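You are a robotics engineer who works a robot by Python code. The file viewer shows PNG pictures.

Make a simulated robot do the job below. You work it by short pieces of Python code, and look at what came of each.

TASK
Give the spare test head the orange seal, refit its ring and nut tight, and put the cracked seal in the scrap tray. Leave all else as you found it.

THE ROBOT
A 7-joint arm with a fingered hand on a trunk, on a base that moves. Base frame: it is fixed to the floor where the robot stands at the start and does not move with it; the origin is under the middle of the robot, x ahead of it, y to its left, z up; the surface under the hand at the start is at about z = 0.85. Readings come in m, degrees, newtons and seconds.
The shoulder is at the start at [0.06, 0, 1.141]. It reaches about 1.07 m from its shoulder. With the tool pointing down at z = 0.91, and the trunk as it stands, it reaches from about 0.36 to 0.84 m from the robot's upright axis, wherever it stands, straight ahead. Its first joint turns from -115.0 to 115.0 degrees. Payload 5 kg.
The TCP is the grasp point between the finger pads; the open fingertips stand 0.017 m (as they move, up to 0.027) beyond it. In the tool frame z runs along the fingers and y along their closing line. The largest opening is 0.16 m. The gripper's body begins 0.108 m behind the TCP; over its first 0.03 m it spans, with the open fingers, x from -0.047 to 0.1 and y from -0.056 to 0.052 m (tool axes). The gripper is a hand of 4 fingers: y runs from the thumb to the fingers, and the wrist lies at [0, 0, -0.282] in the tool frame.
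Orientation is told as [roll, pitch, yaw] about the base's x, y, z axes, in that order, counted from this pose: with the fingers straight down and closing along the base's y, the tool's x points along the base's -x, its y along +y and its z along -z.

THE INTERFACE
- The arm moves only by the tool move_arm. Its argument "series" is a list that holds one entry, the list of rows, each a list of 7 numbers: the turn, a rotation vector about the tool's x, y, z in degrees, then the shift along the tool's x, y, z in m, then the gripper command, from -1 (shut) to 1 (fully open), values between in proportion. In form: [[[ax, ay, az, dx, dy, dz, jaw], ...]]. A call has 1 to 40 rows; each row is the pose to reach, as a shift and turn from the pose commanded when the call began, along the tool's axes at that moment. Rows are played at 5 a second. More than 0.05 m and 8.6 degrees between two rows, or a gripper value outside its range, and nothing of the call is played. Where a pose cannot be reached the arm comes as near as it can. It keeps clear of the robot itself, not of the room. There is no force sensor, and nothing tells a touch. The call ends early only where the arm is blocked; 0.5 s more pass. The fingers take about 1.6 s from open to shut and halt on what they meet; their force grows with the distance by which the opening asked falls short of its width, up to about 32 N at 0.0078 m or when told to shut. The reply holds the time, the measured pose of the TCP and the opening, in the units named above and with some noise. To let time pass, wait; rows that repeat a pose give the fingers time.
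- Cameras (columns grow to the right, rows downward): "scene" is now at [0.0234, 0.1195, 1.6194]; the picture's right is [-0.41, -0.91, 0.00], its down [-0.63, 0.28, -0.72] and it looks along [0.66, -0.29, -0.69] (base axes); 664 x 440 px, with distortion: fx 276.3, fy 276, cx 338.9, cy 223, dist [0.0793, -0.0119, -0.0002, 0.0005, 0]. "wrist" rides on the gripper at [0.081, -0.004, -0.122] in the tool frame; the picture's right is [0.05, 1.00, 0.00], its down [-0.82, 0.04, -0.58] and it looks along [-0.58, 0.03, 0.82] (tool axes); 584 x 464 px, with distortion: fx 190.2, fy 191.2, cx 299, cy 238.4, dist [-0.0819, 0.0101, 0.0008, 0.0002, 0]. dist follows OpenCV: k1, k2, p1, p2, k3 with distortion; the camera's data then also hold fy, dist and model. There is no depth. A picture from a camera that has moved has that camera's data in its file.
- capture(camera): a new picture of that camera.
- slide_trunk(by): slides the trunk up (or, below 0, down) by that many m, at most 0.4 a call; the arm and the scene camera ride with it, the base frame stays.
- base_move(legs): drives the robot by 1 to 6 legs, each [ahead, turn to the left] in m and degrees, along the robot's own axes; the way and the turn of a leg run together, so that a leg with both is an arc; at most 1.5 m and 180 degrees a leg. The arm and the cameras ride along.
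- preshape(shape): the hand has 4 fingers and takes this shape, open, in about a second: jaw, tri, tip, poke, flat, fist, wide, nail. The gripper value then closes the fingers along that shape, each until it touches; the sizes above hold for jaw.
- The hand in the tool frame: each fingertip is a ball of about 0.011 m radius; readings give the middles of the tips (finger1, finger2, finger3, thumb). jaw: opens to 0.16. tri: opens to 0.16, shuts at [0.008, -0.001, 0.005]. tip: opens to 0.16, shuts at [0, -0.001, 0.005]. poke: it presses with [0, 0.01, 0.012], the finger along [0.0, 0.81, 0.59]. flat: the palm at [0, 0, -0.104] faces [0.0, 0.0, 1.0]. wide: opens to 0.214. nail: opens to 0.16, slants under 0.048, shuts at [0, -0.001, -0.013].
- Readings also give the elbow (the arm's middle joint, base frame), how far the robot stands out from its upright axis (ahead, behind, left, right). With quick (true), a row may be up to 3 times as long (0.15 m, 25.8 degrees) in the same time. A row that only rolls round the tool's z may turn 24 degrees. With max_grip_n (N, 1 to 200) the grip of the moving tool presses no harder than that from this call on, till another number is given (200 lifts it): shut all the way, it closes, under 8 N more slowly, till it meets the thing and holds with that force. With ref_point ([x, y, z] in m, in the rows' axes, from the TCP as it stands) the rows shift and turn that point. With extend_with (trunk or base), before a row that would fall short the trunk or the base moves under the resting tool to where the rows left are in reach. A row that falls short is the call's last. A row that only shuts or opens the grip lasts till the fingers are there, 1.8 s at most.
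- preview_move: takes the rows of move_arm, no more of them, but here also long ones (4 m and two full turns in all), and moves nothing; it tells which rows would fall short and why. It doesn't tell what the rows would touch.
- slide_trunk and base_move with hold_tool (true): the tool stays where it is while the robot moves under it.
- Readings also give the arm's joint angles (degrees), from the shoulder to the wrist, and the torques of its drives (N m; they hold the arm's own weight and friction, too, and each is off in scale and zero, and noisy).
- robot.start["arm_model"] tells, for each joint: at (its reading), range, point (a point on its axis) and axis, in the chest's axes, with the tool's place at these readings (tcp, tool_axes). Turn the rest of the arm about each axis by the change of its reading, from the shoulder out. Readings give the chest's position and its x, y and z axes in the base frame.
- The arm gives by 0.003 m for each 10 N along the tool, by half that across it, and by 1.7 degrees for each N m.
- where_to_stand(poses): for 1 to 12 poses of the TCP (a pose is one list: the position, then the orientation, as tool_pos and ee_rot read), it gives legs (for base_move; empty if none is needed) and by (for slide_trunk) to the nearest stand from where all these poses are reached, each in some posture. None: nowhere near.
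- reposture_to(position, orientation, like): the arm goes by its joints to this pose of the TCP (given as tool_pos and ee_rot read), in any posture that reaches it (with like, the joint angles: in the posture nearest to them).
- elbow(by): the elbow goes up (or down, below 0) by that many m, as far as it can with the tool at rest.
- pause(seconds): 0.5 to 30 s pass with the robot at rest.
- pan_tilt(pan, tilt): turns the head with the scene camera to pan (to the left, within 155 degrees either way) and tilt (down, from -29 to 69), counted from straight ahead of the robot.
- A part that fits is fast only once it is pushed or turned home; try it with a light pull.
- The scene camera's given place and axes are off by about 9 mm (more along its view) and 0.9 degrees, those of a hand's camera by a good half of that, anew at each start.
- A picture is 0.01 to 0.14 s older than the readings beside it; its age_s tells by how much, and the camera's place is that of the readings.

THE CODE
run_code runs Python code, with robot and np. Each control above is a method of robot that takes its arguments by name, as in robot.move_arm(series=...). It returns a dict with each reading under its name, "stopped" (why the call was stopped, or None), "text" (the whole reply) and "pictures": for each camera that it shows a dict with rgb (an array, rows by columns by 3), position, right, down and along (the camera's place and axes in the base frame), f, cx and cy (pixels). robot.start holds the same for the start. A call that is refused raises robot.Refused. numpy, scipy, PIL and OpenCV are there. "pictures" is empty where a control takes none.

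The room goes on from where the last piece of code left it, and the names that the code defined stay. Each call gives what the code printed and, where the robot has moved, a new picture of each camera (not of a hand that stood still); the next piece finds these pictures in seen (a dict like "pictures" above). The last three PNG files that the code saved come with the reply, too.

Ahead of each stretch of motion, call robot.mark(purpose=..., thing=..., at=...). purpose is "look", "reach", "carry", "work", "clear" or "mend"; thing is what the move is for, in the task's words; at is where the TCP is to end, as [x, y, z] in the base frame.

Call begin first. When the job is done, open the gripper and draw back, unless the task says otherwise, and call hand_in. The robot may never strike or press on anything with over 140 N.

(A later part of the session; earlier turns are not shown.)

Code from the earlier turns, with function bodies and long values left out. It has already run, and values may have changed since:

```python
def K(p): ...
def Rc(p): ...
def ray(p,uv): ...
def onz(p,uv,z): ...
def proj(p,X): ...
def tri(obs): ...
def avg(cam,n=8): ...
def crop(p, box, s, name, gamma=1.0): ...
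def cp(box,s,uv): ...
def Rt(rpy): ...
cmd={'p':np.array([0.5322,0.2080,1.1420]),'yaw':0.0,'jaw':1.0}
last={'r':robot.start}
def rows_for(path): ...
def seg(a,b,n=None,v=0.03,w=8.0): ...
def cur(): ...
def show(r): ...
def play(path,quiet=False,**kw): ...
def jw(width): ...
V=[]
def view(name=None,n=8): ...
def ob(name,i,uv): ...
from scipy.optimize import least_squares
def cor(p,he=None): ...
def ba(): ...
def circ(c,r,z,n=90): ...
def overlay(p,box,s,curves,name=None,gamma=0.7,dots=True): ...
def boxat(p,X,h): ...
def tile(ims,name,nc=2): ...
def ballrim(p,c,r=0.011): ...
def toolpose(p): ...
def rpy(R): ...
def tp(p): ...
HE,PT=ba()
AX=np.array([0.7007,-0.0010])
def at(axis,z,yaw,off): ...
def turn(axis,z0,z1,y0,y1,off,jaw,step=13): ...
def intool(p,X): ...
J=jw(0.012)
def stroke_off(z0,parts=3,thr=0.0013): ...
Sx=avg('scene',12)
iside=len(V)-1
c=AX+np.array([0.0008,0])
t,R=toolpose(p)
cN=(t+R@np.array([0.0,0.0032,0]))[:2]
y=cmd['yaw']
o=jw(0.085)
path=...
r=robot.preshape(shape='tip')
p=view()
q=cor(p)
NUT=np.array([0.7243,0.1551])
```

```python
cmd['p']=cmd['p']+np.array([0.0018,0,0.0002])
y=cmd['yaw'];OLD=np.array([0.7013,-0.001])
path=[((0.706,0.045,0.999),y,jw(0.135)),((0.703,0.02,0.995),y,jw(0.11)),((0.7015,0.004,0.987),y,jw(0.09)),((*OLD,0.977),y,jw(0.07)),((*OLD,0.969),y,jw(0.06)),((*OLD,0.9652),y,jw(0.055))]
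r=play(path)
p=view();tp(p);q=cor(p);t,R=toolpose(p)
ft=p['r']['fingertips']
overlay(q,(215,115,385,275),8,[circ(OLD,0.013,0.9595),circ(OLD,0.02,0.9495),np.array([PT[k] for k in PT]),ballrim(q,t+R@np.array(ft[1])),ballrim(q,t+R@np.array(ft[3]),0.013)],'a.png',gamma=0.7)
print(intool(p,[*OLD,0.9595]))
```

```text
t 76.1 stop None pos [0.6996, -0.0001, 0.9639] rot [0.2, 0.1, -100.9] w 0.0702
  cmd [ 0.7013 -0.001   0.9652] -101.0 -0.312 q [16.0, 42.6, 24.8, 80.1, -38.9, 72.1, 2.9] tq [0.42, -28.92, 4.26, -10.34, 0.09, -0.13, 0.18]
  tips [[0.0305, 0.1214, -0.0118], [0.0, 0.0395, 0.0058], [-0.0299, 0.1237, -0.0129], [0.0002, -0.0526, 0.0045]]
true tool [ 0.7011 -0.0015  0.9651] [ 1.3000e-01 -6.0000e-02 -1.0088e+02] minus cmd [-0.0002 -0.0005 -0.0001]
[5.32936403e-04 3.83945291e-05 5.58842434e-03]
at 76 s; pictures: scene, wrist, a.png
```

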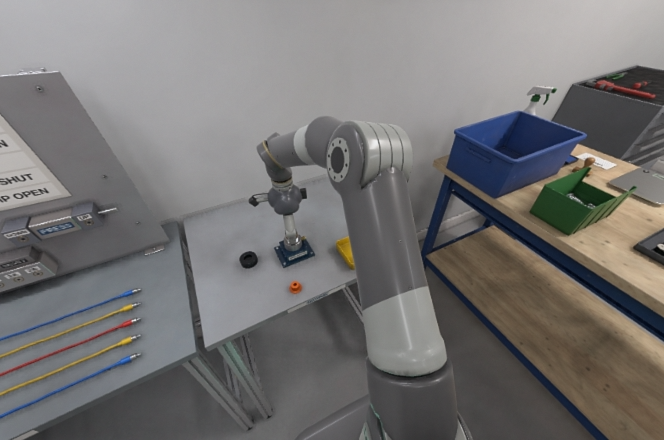

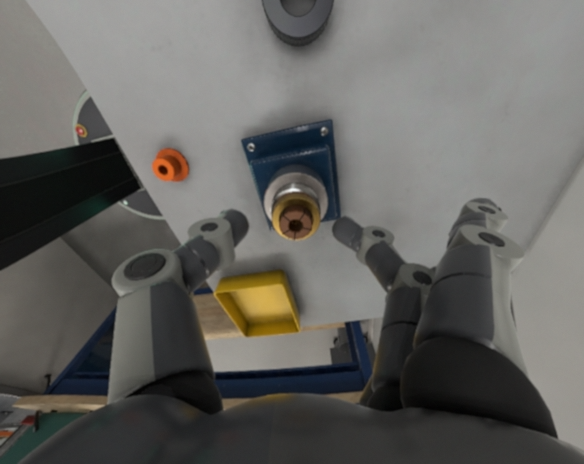

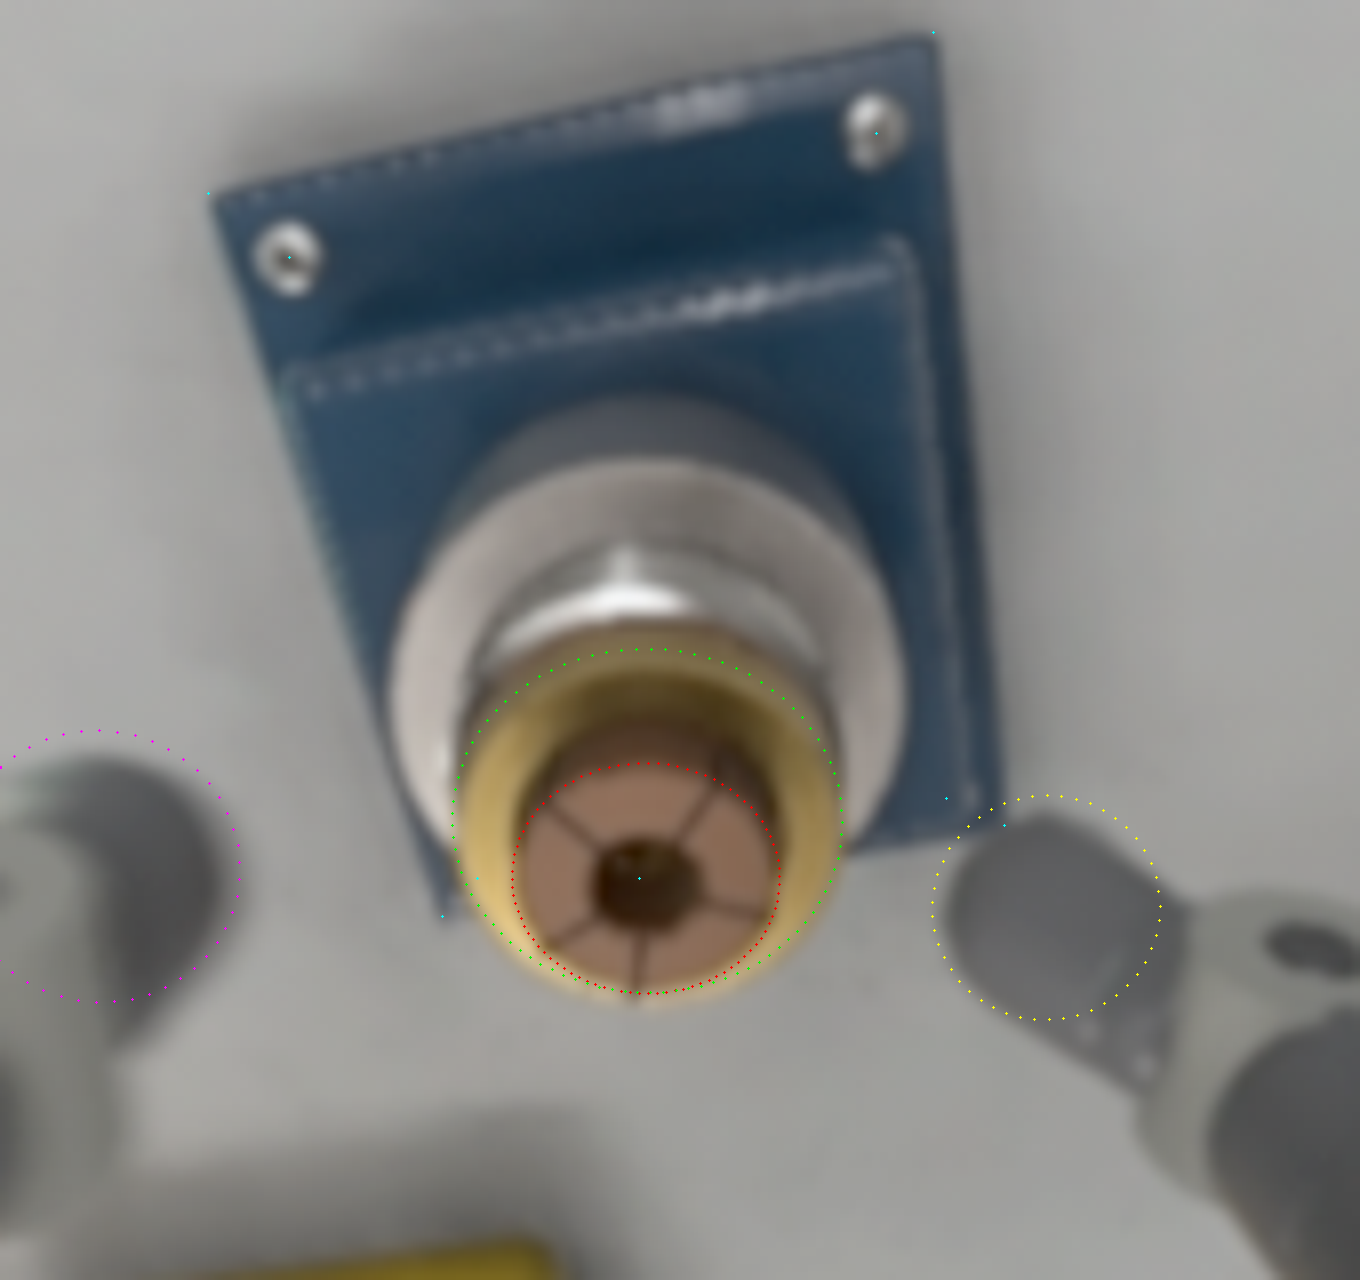

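```python
c=np.array([0.7013,-0.001,0.9650])
r=play([(c,y,jw(0.036)),(c,y,jw(0.036))],max_grip_n=12)
p=view(n=3);tp(p)
ft=r['fingertips']
if abs(ft[1][1]+ft[3][1])<0.005:
    r=play([(c,y,jw(0.012))])
    p=view();tp(p)
q=cor(p);t,R=toolpose(p);ft=p['r']['fingertips']
overlay(q,(215,115,385,275),8,[circ(OLD,0.013,0.9595),circ(OLD,0.02,0.9495),np.array([PT[k] for k in PT]),ballrim(q,t+R@np.array(ft[1])),ballrim(q,t+R@np.array(ft[3]))],'a.png',gamma=0.7)
```

```text
t 77.6 stop None pos [0.6996, 0.0001, 0.9642] rot [0.1, 0.0, -100.9] w 0.0353
  cmd [ 0.7013 -0.001   0.965 ] -101.0 -0.55 q [16.0, 42.5, 24.8, 80.1, -38.9, 72.1, 2.9] tq [-0.25, -29.1, 3.74, -10.55, 0.07, -0.04, -0.02]
  tips [[0.0302, 0.1211, -0.0109], [-0.0004, 0.0278, 0.0056], [-0.0295, 0.123, -0.0154], [-0.0002, -0.0297, 0.0038]]
true tool [ 0.7012 -0.0013  0.9653] [ 1.5000e-01 -6.0000e-02 -1.0089e+02] minus cmd [-0.0001 -0.0003  0.0003]
t 78.7 stop None pos [0.6998, -0.0, 0.9641] rot [0.1, 0.0, -100.9] w 0.0241
  cmd [ 0.7013 -0.001   0.965 ] -101.0 -0.85 q [16.0, 42.5, 24.8, 80.1, -38.9, 72.1, 2.9] tq [0.19, -27.98, 4.09, -10.96, -0.01, 0.1, 0.04]
  tips [[0.0305, 0.1182, -0.0101], [0.0009, 0.0206, 0.0062], [-0.0296, 0.1202, -0.0106], [-0.0006, -0.0237, 0.0027]]
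true tool [ 0.7014 -0.0014  0.9652] [ 1.5000e-01 -6.0000e-02 -1.0088e+02] minus cmd [ 0.0001 -0.0004  0.0002]
at 79 s; pictures: scene, wrist, a.png
```

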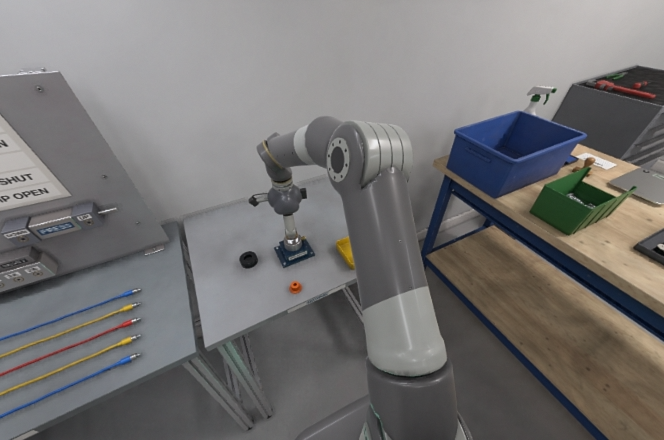

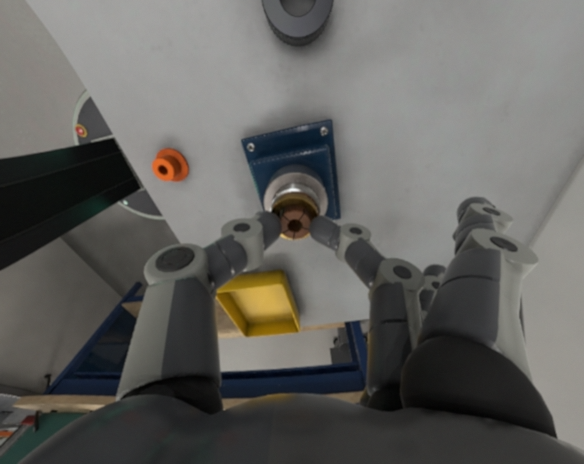

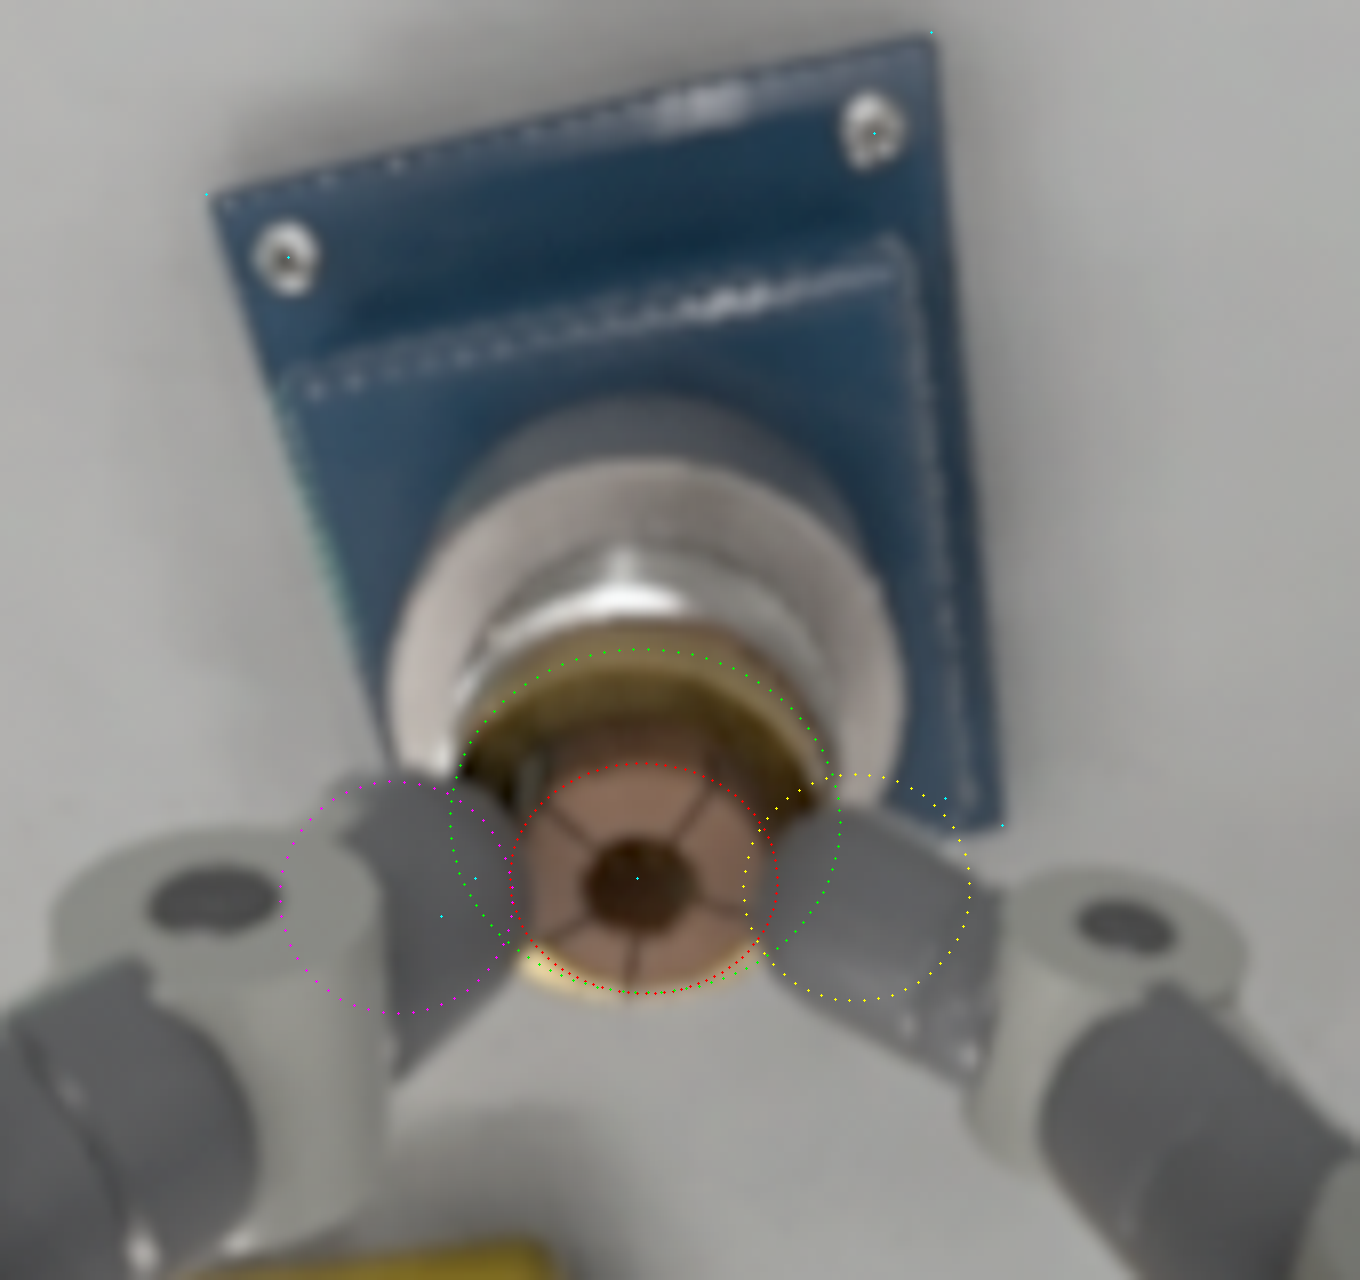

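```python
robot.mark(purpose='carry',thing='cracked seal with the ring on it',at=[0.60,0.15,0.88])
G=jw(0.012)
r=play([((0.7013,-0.001,z),y,G) for z in (0.967,0.970,0.975,0.982,0.990)])
p=view();tp(p)
q=cor(p);t,R=toolpose(p);ft=p['r']['fingertips']
overlay(q,(215,115,385,275),8,[circ(OLD,0.013,0.9845),circ(OLD,0.02,0.9745),np.array([PT[k] for k in PT]),circ(AX,0.022,0.938)],'a.png',gamma=0.7)
Sx=avg('scene',12);crop(Sx,(265,205,325,270),14,'b.png',0.7)
```

```text
t 80.2 stop None pos [0.7006, -0.0009, 0.9895] rot [0.2, 0.0, -100.9] w 0.0138
  cmd [ 0.7013 -0.001   0.99  ] -101.0 -0.85 q [16.0, 40.7, 24.8, 79.2, -38.9, 75.1, 1.2] tq [-0.25, -28.01, 3.6, -10.12, -0.03, 0.06, 0.02]
  tips [[0.0305, 0.1182, -0.0101], [-0.0005, 0.0155, 0.0048], [-0.0305, 0.1181, -0.0089], [0.0005, -0.0174, 0.0036]]
true tool [ 0.7006 -0.0024  0.9896] [ 2.8000e-01 -3.0000e-02 -1.0087e+02] minus cmd [-0.0007 -0.0014 -0.0004]
at 80 s; pictures: scene, wrist, a.png, b.png
```

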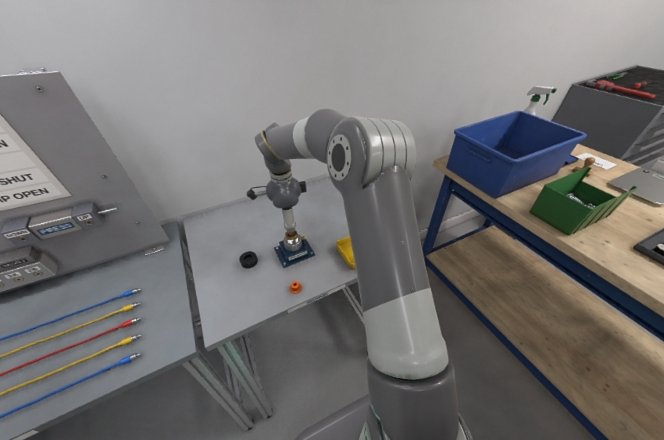

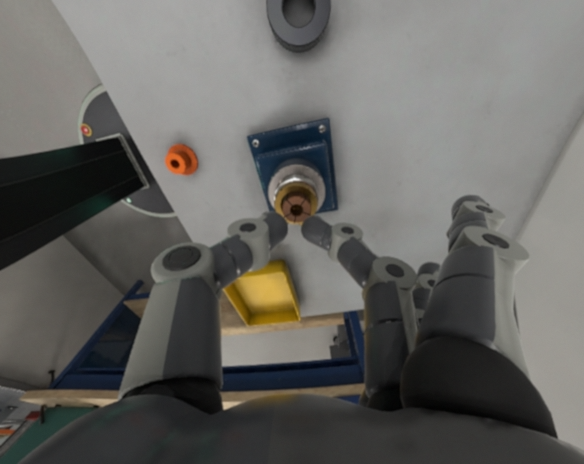

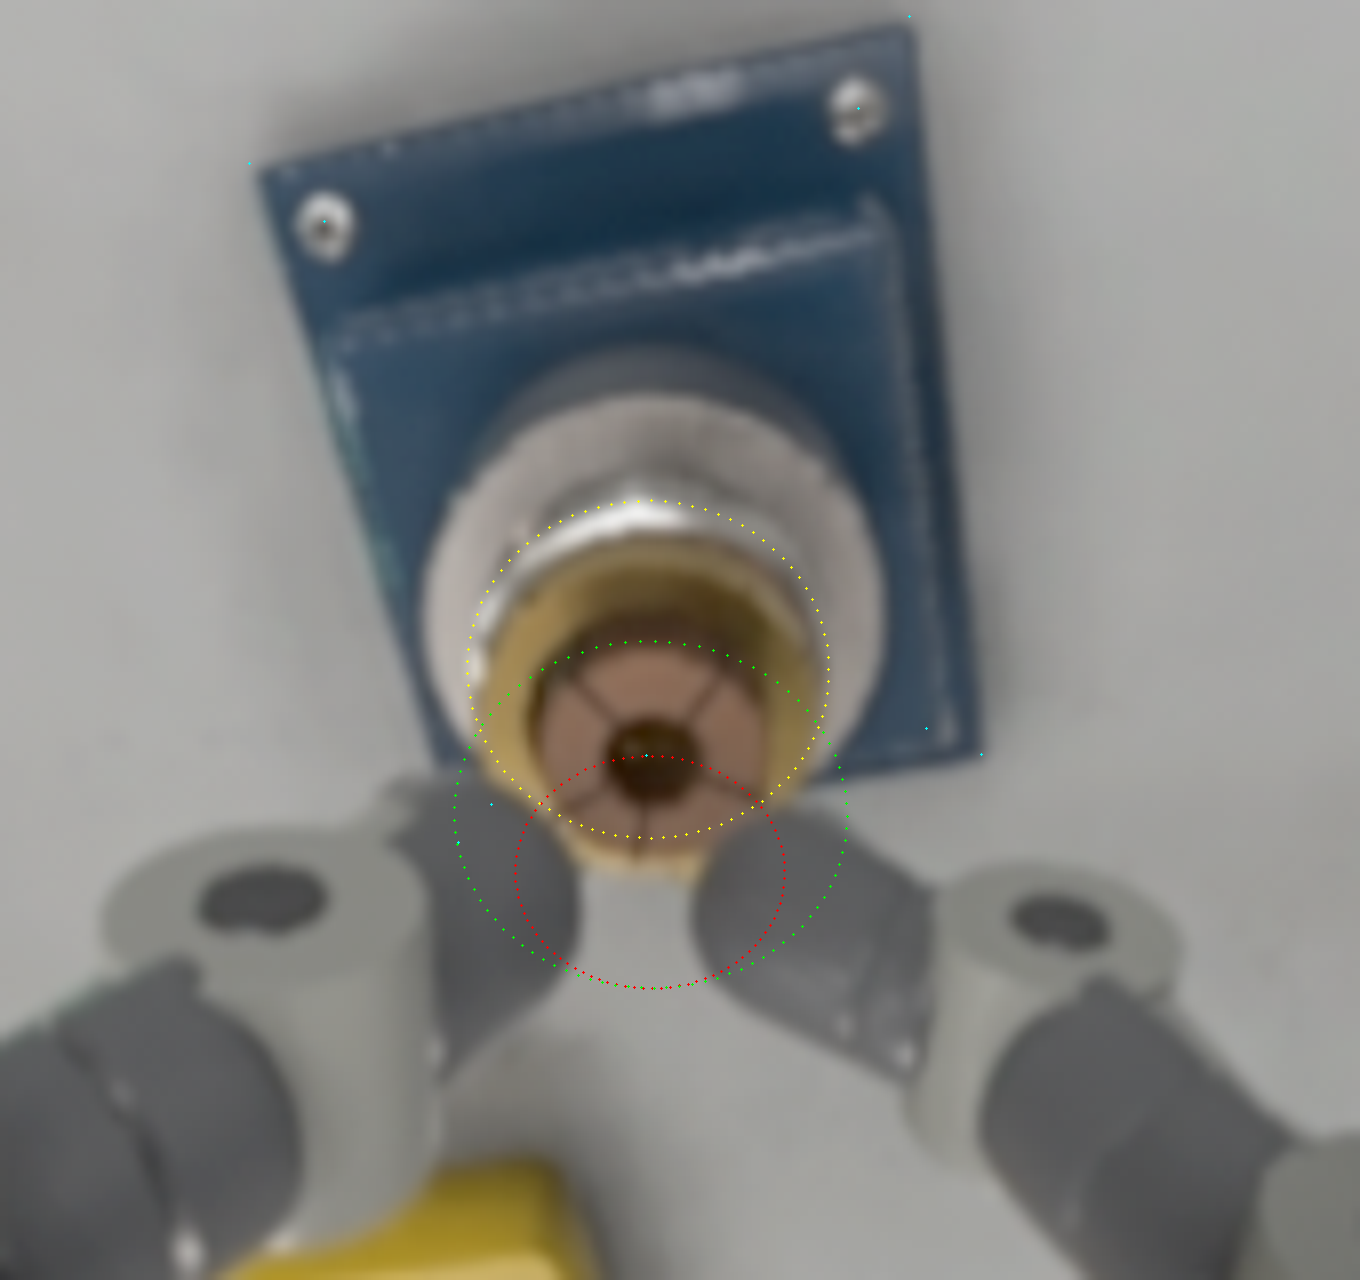

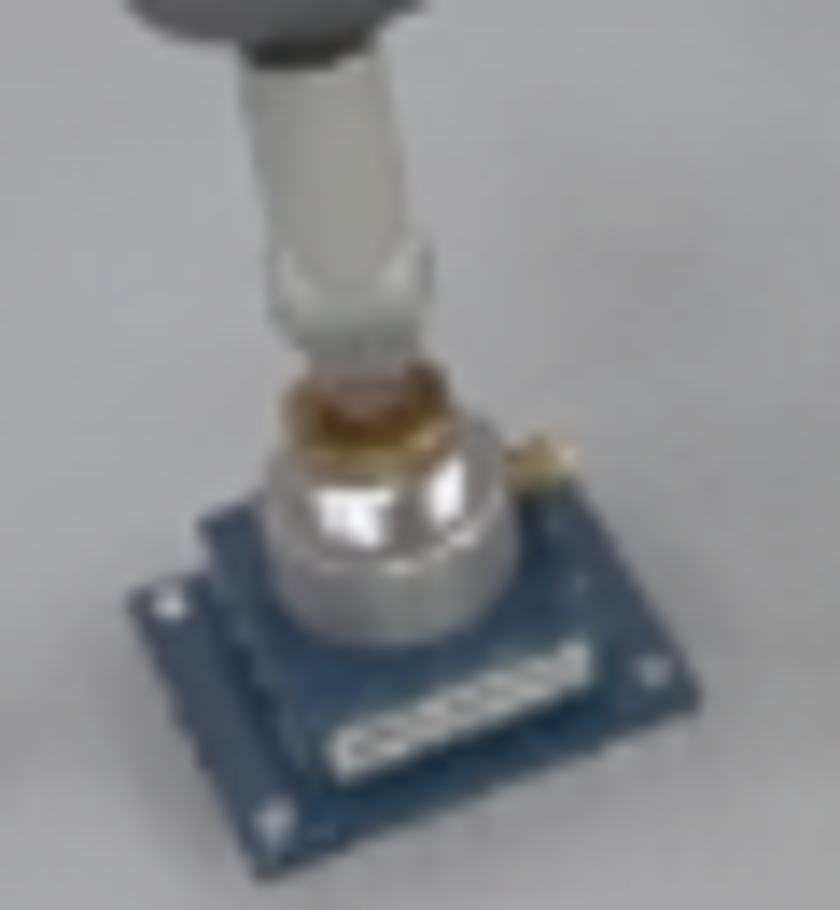

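```python
robot.mark(purpose='reach',thing='ring',at=[0.7013,-0.001,0.953])
o=jw(0.058)
c=(0.7015,-0.0008)
r=play([((*c,0.988),y,jw(0.03)),((*c,0.984),y,jw(0.048)),((*c,0.977),y,o),((*c,0.967),y,o),((*c,0.958),y,o),((*c,0.953),y,jw(0.052))],max_grip_n=8)
p=view();tp(p)
q=cor(p);t,R=toolpose(p);ft=p['r']['fingertips']
overlay(q,(215,115,385,275),8,[circ(OLD,0.013,0.9595),circ(OLD,0.02,0.9495),np.array([PT[k] for k in PT]),ballrim(q,t+R@np.array(ft[1])),ballrim(q,t+R@np.array(ft[3]))],'a.png',gamma=0.7)
```

```text
t 81.9 stop None pos [0.7005, 0.001, 0.9539] rot [0.0, 0.0, -100.9] w 0.0513
  cmd [ 7.015e-01 -8.000e-04  9.530e-01] -101.0 -0.35 q [15.5, 43.3, 24.1, 80.6, -38.4, 70.5, 3.6] tq [0.72, -29.45, 4.5, -10.22, 0.08, -0.11, 0.01]
  tips [[0.0298, 0.1212, -0.012], [0.0001, 0.0348, 0.0065], [-0.03, 0.1214, -0.0124], [0.0006, -0.0374, 0.0036]]
true tool [ 7.020e-01 -7.000e-04  9.513e-01] [ 1.6000e-01 -1.0000e-01 -1.0087e+02] minus cmd [ 0.0005  0.0001 -0.0017]
at 82 s; pictures: scene, wrist, a.png
```

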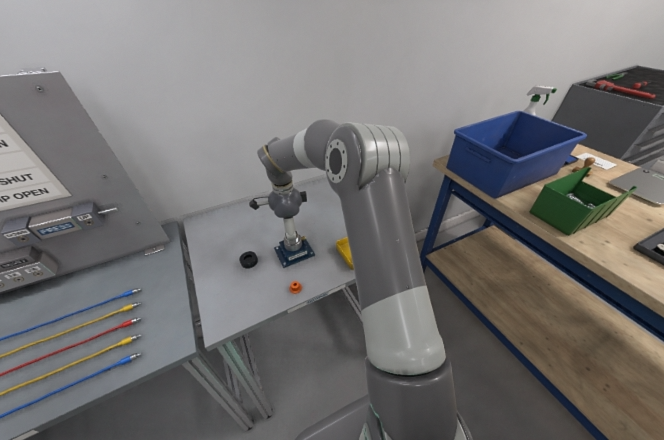

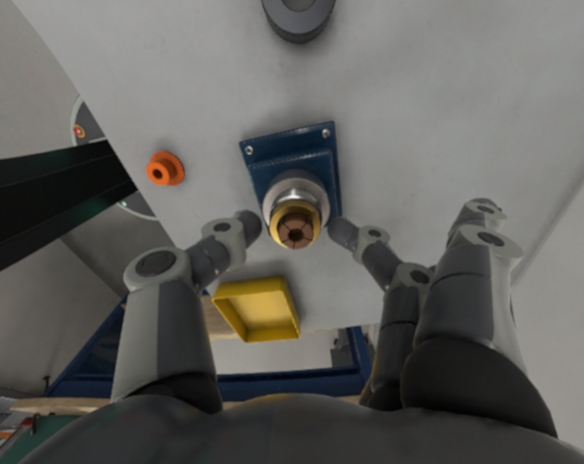

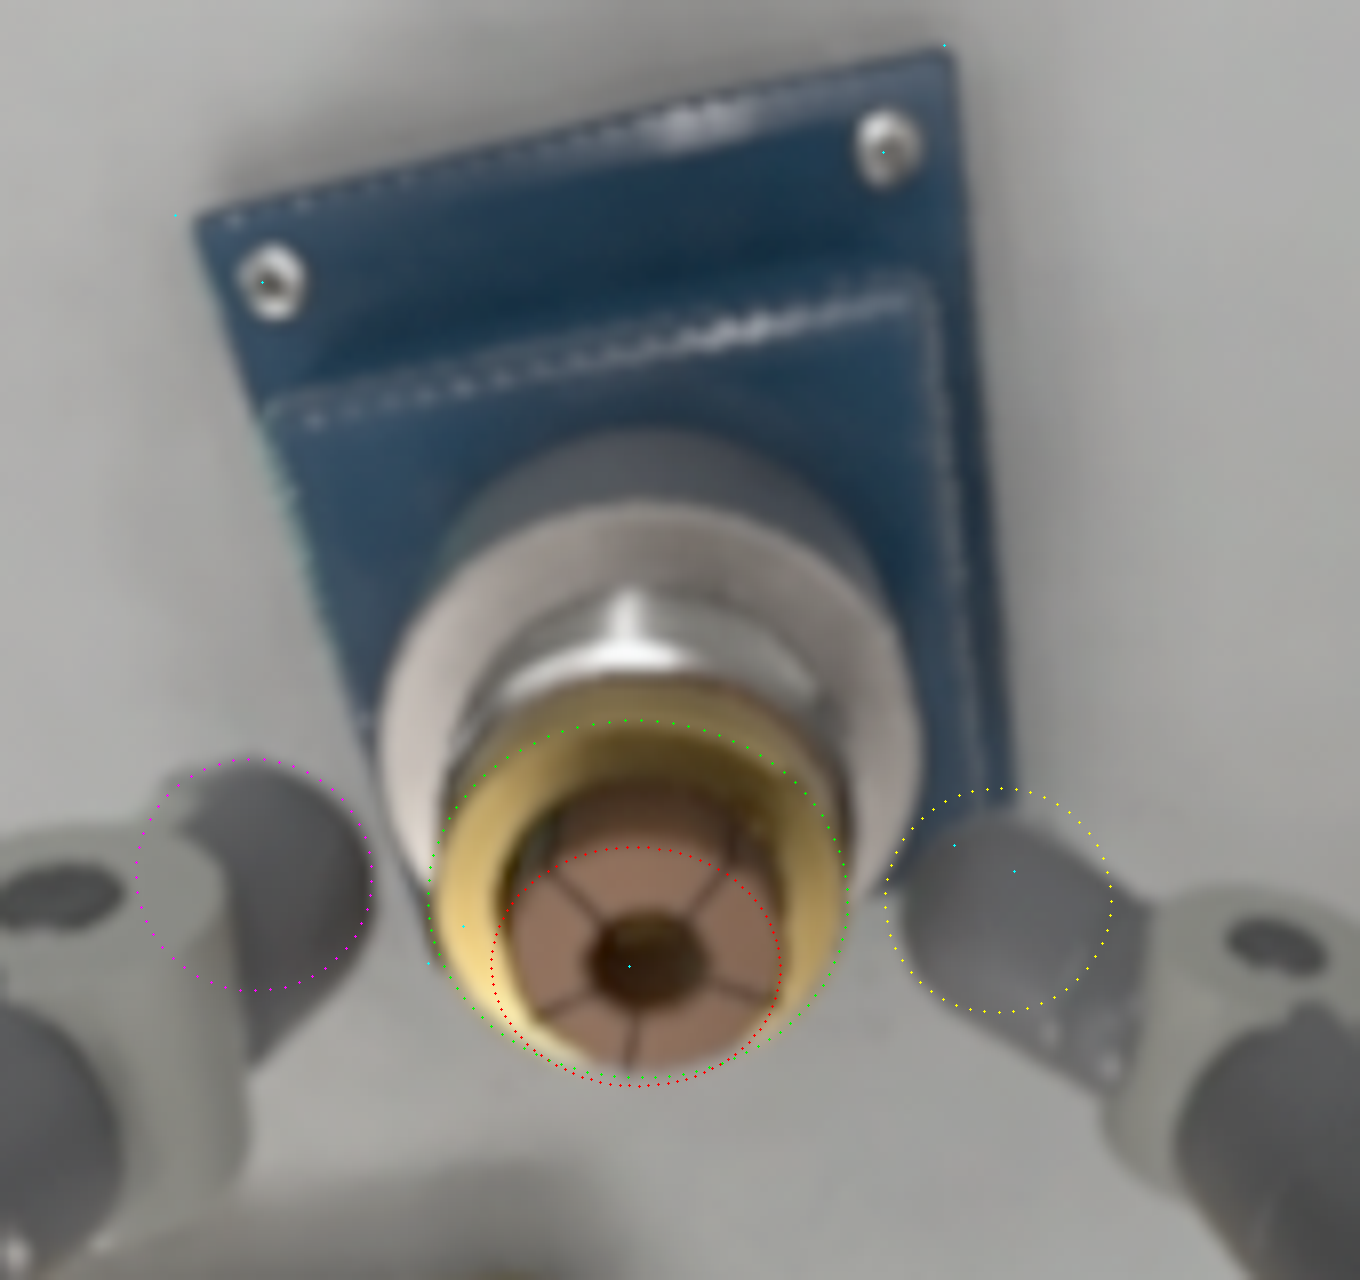

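```python
G=jw(0.026)
r=play([((*c,0.9528),y,G)],max_grip_n=8)
p=view(n=4);tp(p)
if r['gripper_width']>0.034:
    robot.mark(purpose='carry',thing='ring',at=[0.60,0.15,0.869])
    r=play([((*c,z),y,G) for z in (0.955,0.959,0.965,0.972,0.980)])
    p=view();tp(p)
q=cor(p);t,R=toolpose(p);ft=p['r']['fingertips']
overlay(q,(215,115,385,275),8,[circ(OLD,0.013,0.9595),circ(OLD,0.02,0.9767),np.array([PT[k] for k in PT])],'a.png',gamma=0.7)
```

```text
t 83.0 stop None pos [0.7006, 0.0008, 0.9541] rot [0.1, 0.0, -100.9] w 0.0343
  cmd [ 7.015e-01 -8.000e-04  9.528e-01] -101.0 -0.675 q [15.6, 43.3, 24.1, 80.6, -38.4, 70.5, 3.5] tq [-0.01, -28.56, 4.01, -10.54, 0.09, -0.02, 0.05]
  tips [[0.0303, 0.1107, -0.0036], [0.0005, 0.0271, 0.006], [-0.0297, 0.1069, -0.0011], [-0.0001, -0.031, 0.0044]]
true tool [ 7.022e-01 -9.000e-04  9.514e-01] [ 1.7000e-01 -7.0000e-02 -1.0087e+02] minus cmd [ 0.0007 -0.0001 -0.0014]
t 84.5 stop None pos [0.6987, 0.0005, 0.98] rot [0.1, 0.0, -100.9] w 0.0341
  cmd [ 7.015e-01 -8.000e-04  9.800e-01] -101.0 -0.675 q [15.6, 41.3, 24.2, 79.7, -38.3, 73.6, 1.8] tq [-1.05, -28.51, 3.68, -11.6, -0.09, 0.04, 0.13]
  tips [[0.0297, 0.1014, 0.0016], [0.0005, 0.0271, 0.006], [-0.0303, 0.1034, 0.0014], [-0.0003, -0.0301, 0.0039]]
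true tool [ 7.002e-01 -2.000e-04  9.800e-01] [ 2.300e-01 -2.000e-02 -1.009e+02] minus cmd [-0.0013  0.0006  0.    ]
at 85 s; pictures: scene, wrist, a.png
```

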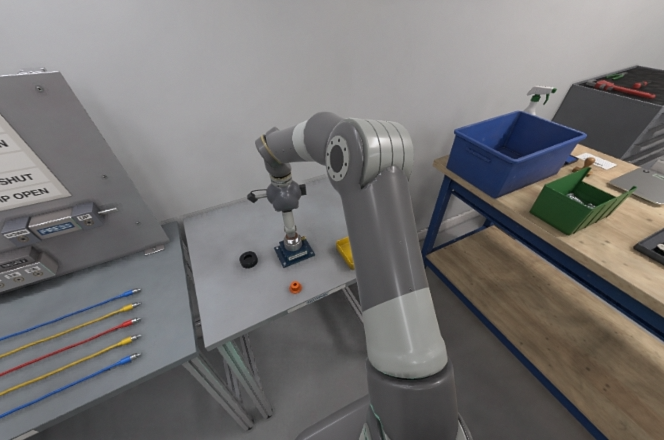

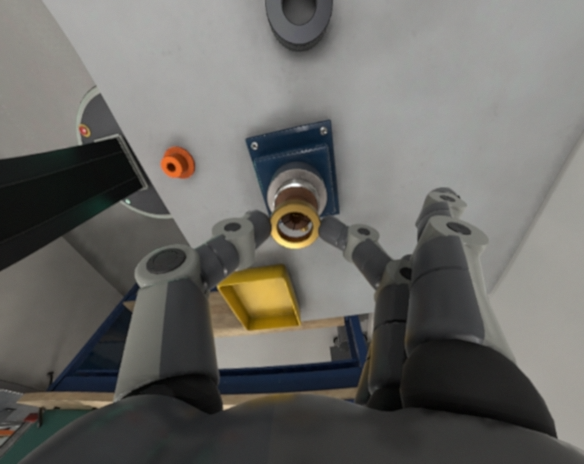

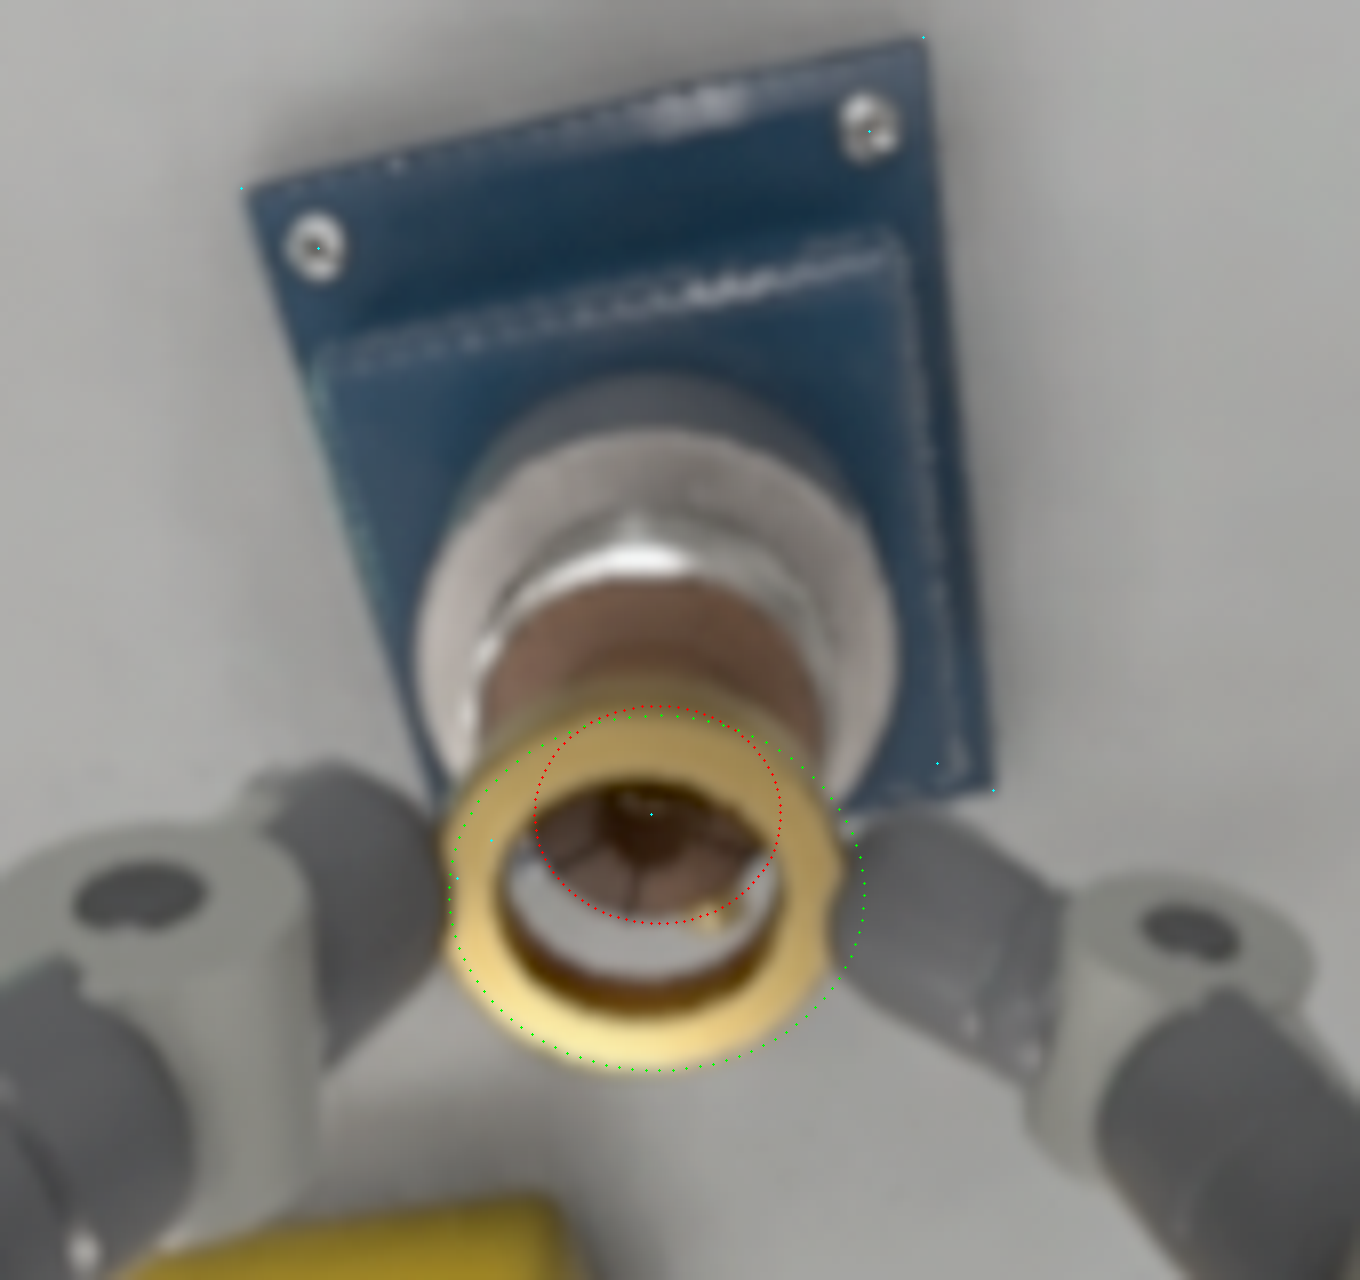

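```python
from scipy.ndimage import map_coordinates, gaussian_filter
def fitcirc(p,c,r,z,arcs=[(0,360)],free='xyz',w=2.5,it=3,ch=None,sign=0,ref=0.0,R=None,verbose=True):
    # circle (horizontal) fitted to picture edges; arcs in degrees, 0 = side toward the camera
    img=p['rgb'].astype(float); img=np.stack([gaussian_filter(img[...,k],0.5) for k in range(3)],-1)
    x=np.array([c[0],c[1],z,r]); a0=np.arctan2(p['position'][1]-c[1],p['position'][0]-c[0])
    t=np.concatenate([np.radians(np.arange(a,b,5.)) for a,b in arcs])+a0
    idx=[i for i,k in enumerate('xyzr') if k in free]
    def pts(x,dr=0): return proj(p,np.c_[x[0]+(x[3]+dr)*np.cos(t),x[1]+(x[3]+dr)*np.sin(t),np.full(len(t),x[2])])
    for _ in range(it):
        uv=pts(x);t+=0.01;tg=pts(x)-uv;t-=0.01;n=np.c_[tg[:,1],-tg[:,0]];n/=np.linalg.norm(n,axis=1)[:,None]
        n*=np.sign(np.sum(n*(pts(x,0.0005)-uv),1))[:,None]
        s=np.arange(-w,w+.01,0.1);Q=uv[:,None]+s[None,:,None]*n[:,None]
        pr=np.stack([map_coordinates(img[...,k],[Q[...,1],Q[...,0]],order=3,prefilter=True) for k in range(3)],-1)
        g=np.gradient(pr,axis=1)
        g=np.linalg.norm(g,axis=-1) if sign==0 else sign*(g@np.array(ch if ch is not None else [1,1,1.]))
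        k=g.argmax(1);ok=(k>0)&(k<len(s)-1);E=uv+s[k][:,None]*n
        def res(v):
            xx=x.copy();xx[idx]=v;return np.sum((pts(xx)-E)*n,1)[ok]
        so=least_squares(res,x[idx],x_scale=0.001,loss='soft_l1',f_scale=0.3);x[idx]=so.x
    if verbose: print('circle',x.round(4),'rms',round(float(np.sqrt(np.mean(so.fun**2))),2),ok.sum(),'/',len(ok))
    return x
q=cor(V[-1]);t,R=toolpose(V[-1])
xo=fitcirc(q,(0.6995,-0.001),0.0197,0.9765,arcs=[(120,240),(35,60),(300,325)],free='xyr')
xi=fitcirc(q,(0.6995,-0.001),0.014,0.9765,arcs=[(0,360)],free='xyr',sign=1,ch=[1,1,-1])
print(intool(V[-1],xo[:3]),intool(V[-1],xi[:3]))
overlay(q,(255,190,335,260),12,[circ(xo,xo[3],xo[2]),circ(xi,xi[3],xi[2]),circ(xi,xi[3],xi[2]-0.008)],'b.png')
RING=np.array([0.605,0.15])
def curve(pts,n):
    from scipy.interpolate import PchipInterpolator
    pts=np.array(pts,float);d=np.r_[0,np.cumsum(np.linalg.norm(np.diff(pts,axis=0),axis=1))];d/=d[-1]
    u=np.arange(1,n+1)/n;u=0.5*u+0.5*(3*u**2-2*u**3)
    return PchipInterpolator(d,pts)(u)
def fly(pts,yaw,jaw,n=None,yfrac=1.0,jfrac=1.0):
    P=[cmd['p']]+[np.array(x,float) for x in pts];L=np.linalg.norm(np.diff(np.array(P),axis=0),axis=1).sum()
    if n is None: n=int(np.ceil(max(L/0.028,abs(yaw-cmd['yaw'])/8.4/yfrac,2)))
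    X=curve(P,n);k=np.arange(1,n+1)/n
    return [(x,cmd['yaw']+(yaw-cmd['yaw'])*min(1,f/yfrac),cmd['jaw']+(jaw-cmd['jaw'])*min(1,f/jfrac)) for x,f in zip(X,k)]
path=fly([(0.685,0.03,0.985),(0.635,0.11,0.955),(0.607,0.147,0.905),(*RING,0.882)],40,G)
r=play(path)
p=view();tp(p)
q=cor(p);t,R=toolpose(p)
overlay(q,(215,140,385,300),7,[circ(t,0.0197,t[2]-0.0035)],'a.png',gamma=0.7)
```

```text
circle [ 6.996e-01 -9.000e-04  9.765e-01  1.950e-02] rms 0.12 32 / 34
circle [ 6.996e-01 -8.000e-04  9.765e-01  1.400e-02] rms 0.2 72 / 72
[-0.00085871 -0.00049465  0.00354357] [-0.00073808 -0.00053424  0.00354337]
t 88.4 stop None pos [0.602, 0.1507, 0.8815] rot [-0.1, -0.3, 39.9] w 0.0341
  cmd [0.605 0.15  0.882] 40.0 -0.675 q [19.8, 48.5, 48.4, 99.9, -61.2, 61.6, -98.7] tq [-0.42, -24.55, 8.98, -7.44, 0.11, 0.21, 0.02]
  tips [[0.0297, 0.1014, 0.0016], [0.0005, 0.0271, 0.006], [-0.0303, 0.1034, 0.0014], [-0.0003, -0.0301, 0.0039]]
true tool [0.6038 0.1499 0.8814] [ 0.07 -0.26 39.72] minus cmd [-0.0012 -0.0001 -0.0006]
at 88 s; pictures: scene, wrist, b.png, a.png
```

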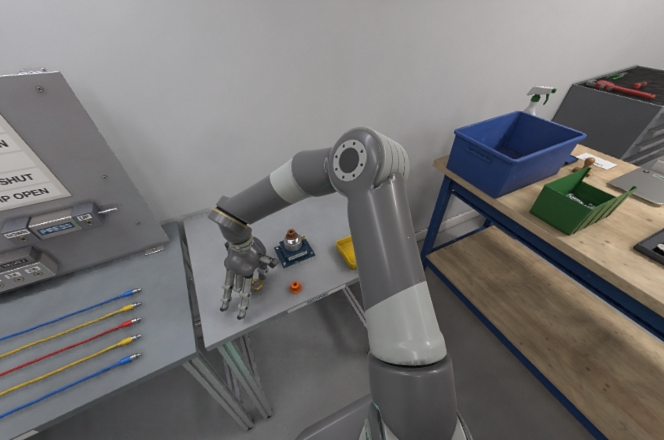

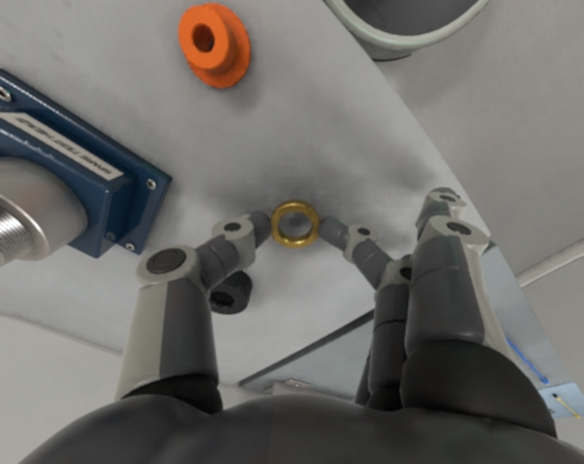

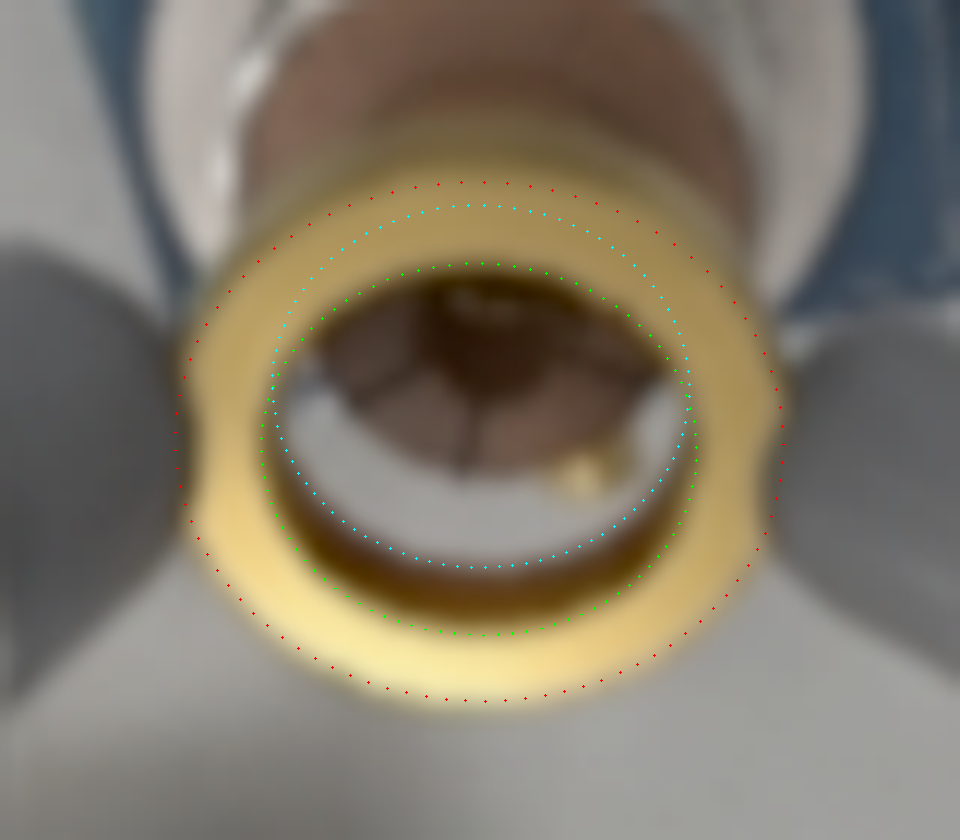

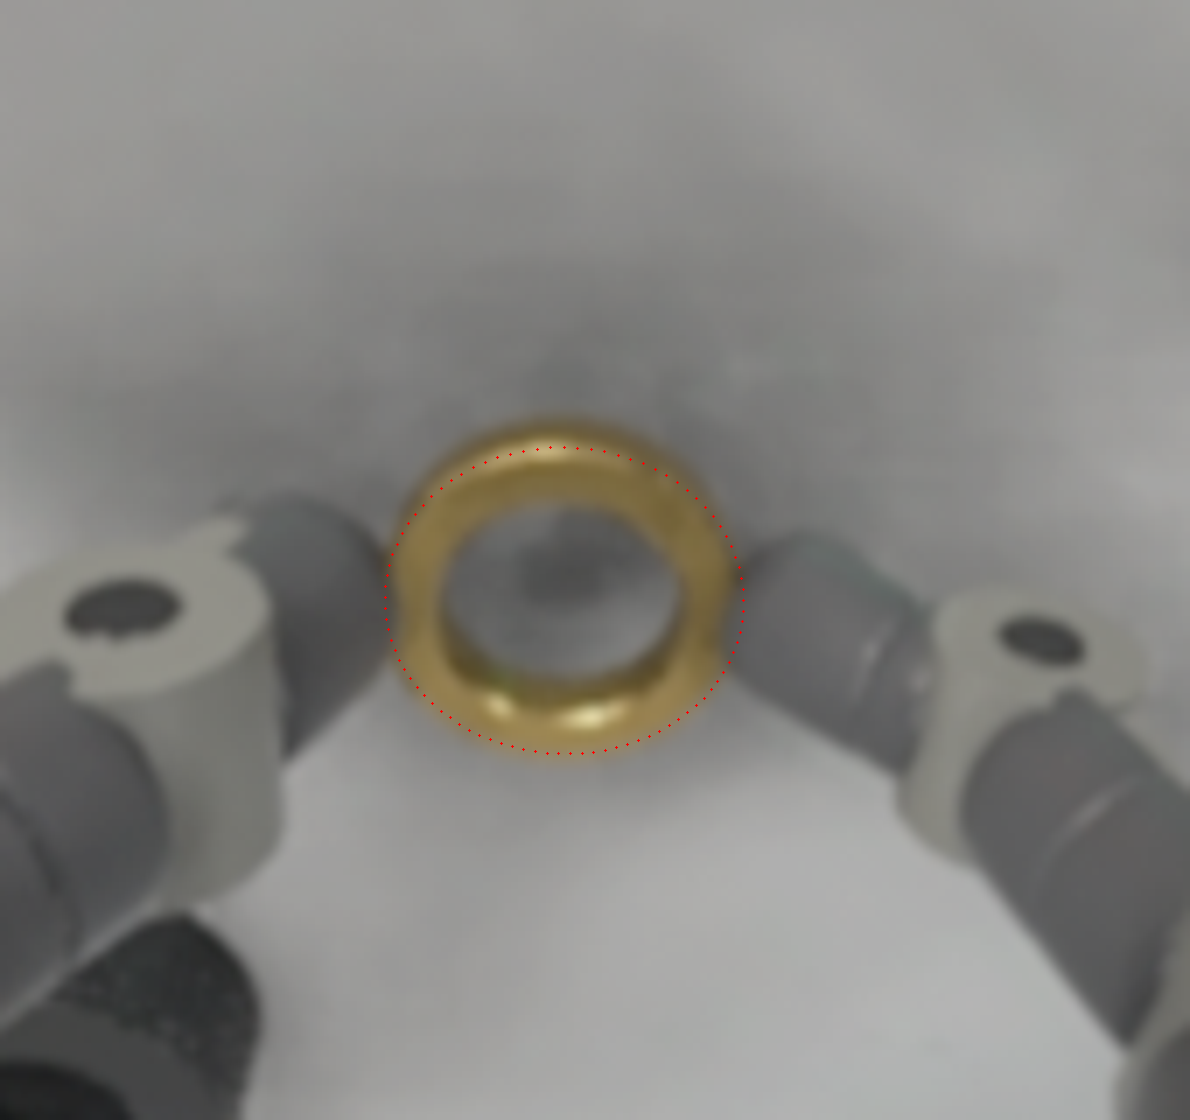

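```python
y=40
r=play([((*RING,z),y,G) for z in (0.875,0.870,0.8678)]); p=view(n=2);tp(p)
robot.mark(purpose='clear',thing='ring',at=[0.605,0.15,0.895])
o=jw(0.052)
r=play([((*RING,0.8685),y,jw(0.042)),((*RING,0.871),y,o),((*RING,0.882),y,o),((*RING,0.897),y,o)]); p=view();tp(p)
q=cor(p)
xr=fitcirc(q,RING-[0.001,0],0.014,0.8605,free='xy',w=3,sign=1,ch=[1,0.5,-1.5])
overlay(q,(235,140,365,270),8,[circ(xr,0.014,0.8605),circ(xr,0.0195,0.8605),circ(xr,0.0195,0.8525)],'a.png',gamma=0.7)
```

```text
t 89.3 stop None pos [0.604, 0.151, 0.8697] rot [-0.1, -0.3, 39.7] w 0.0341
  cmd [0.605  0.15   0.8678] 40 -0.675 q [19.1, 49.5, 47.4, 99.9, -61.8, 60.3, -97.5] tq [0.25, -23.72, 8.28, -5.39, 0.37, 0.23, 0.07]
  tips [[0.0297, 0.1014, 0.0016], [0.0005, 0.0271, 0.006], [-0.0303, 0.1034, 0.0014], [-0.0003, -0.0301, 0.0039]]
true tool [0.6043 0.1503 0.8683] [ 0.05 -0.28 39.76] minus cmd [-0.0007  0.0003  0.0005]
t 91.2 stop None pos [0.6033, 0.1507, 0.8956] rot [0.0, -0.3, 39.6] w 0.0537
  cmd [0.605 0.15  0.897] 40 -0.35 q [20.2, 47.0, 49.0, 99.8, -60.0, 62.7, -100.0] tq [-0.48, -23.81, 7.73, -7.84, 0.05, 0.15, -0.03]
  tips [[0.0307, 0.1196, -0.0102], [0.0004, 0.0371, 0.0059], [-0.0301, 0.1228, -0.0123], [-0.0003, -0.0391, 0.0041]]
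true tool [0.6034 0.1492 0.8952] [ 3.000e-02 -2.800e-01  3.973e+01] minus cmd [-0.0016 -0.0008 -0.0018]
circle [0.6042 0.1491 0.8605 0.014 ] rms 0.84 72 / 72
at 91 s; pictures: scene, wrist, a.png
```

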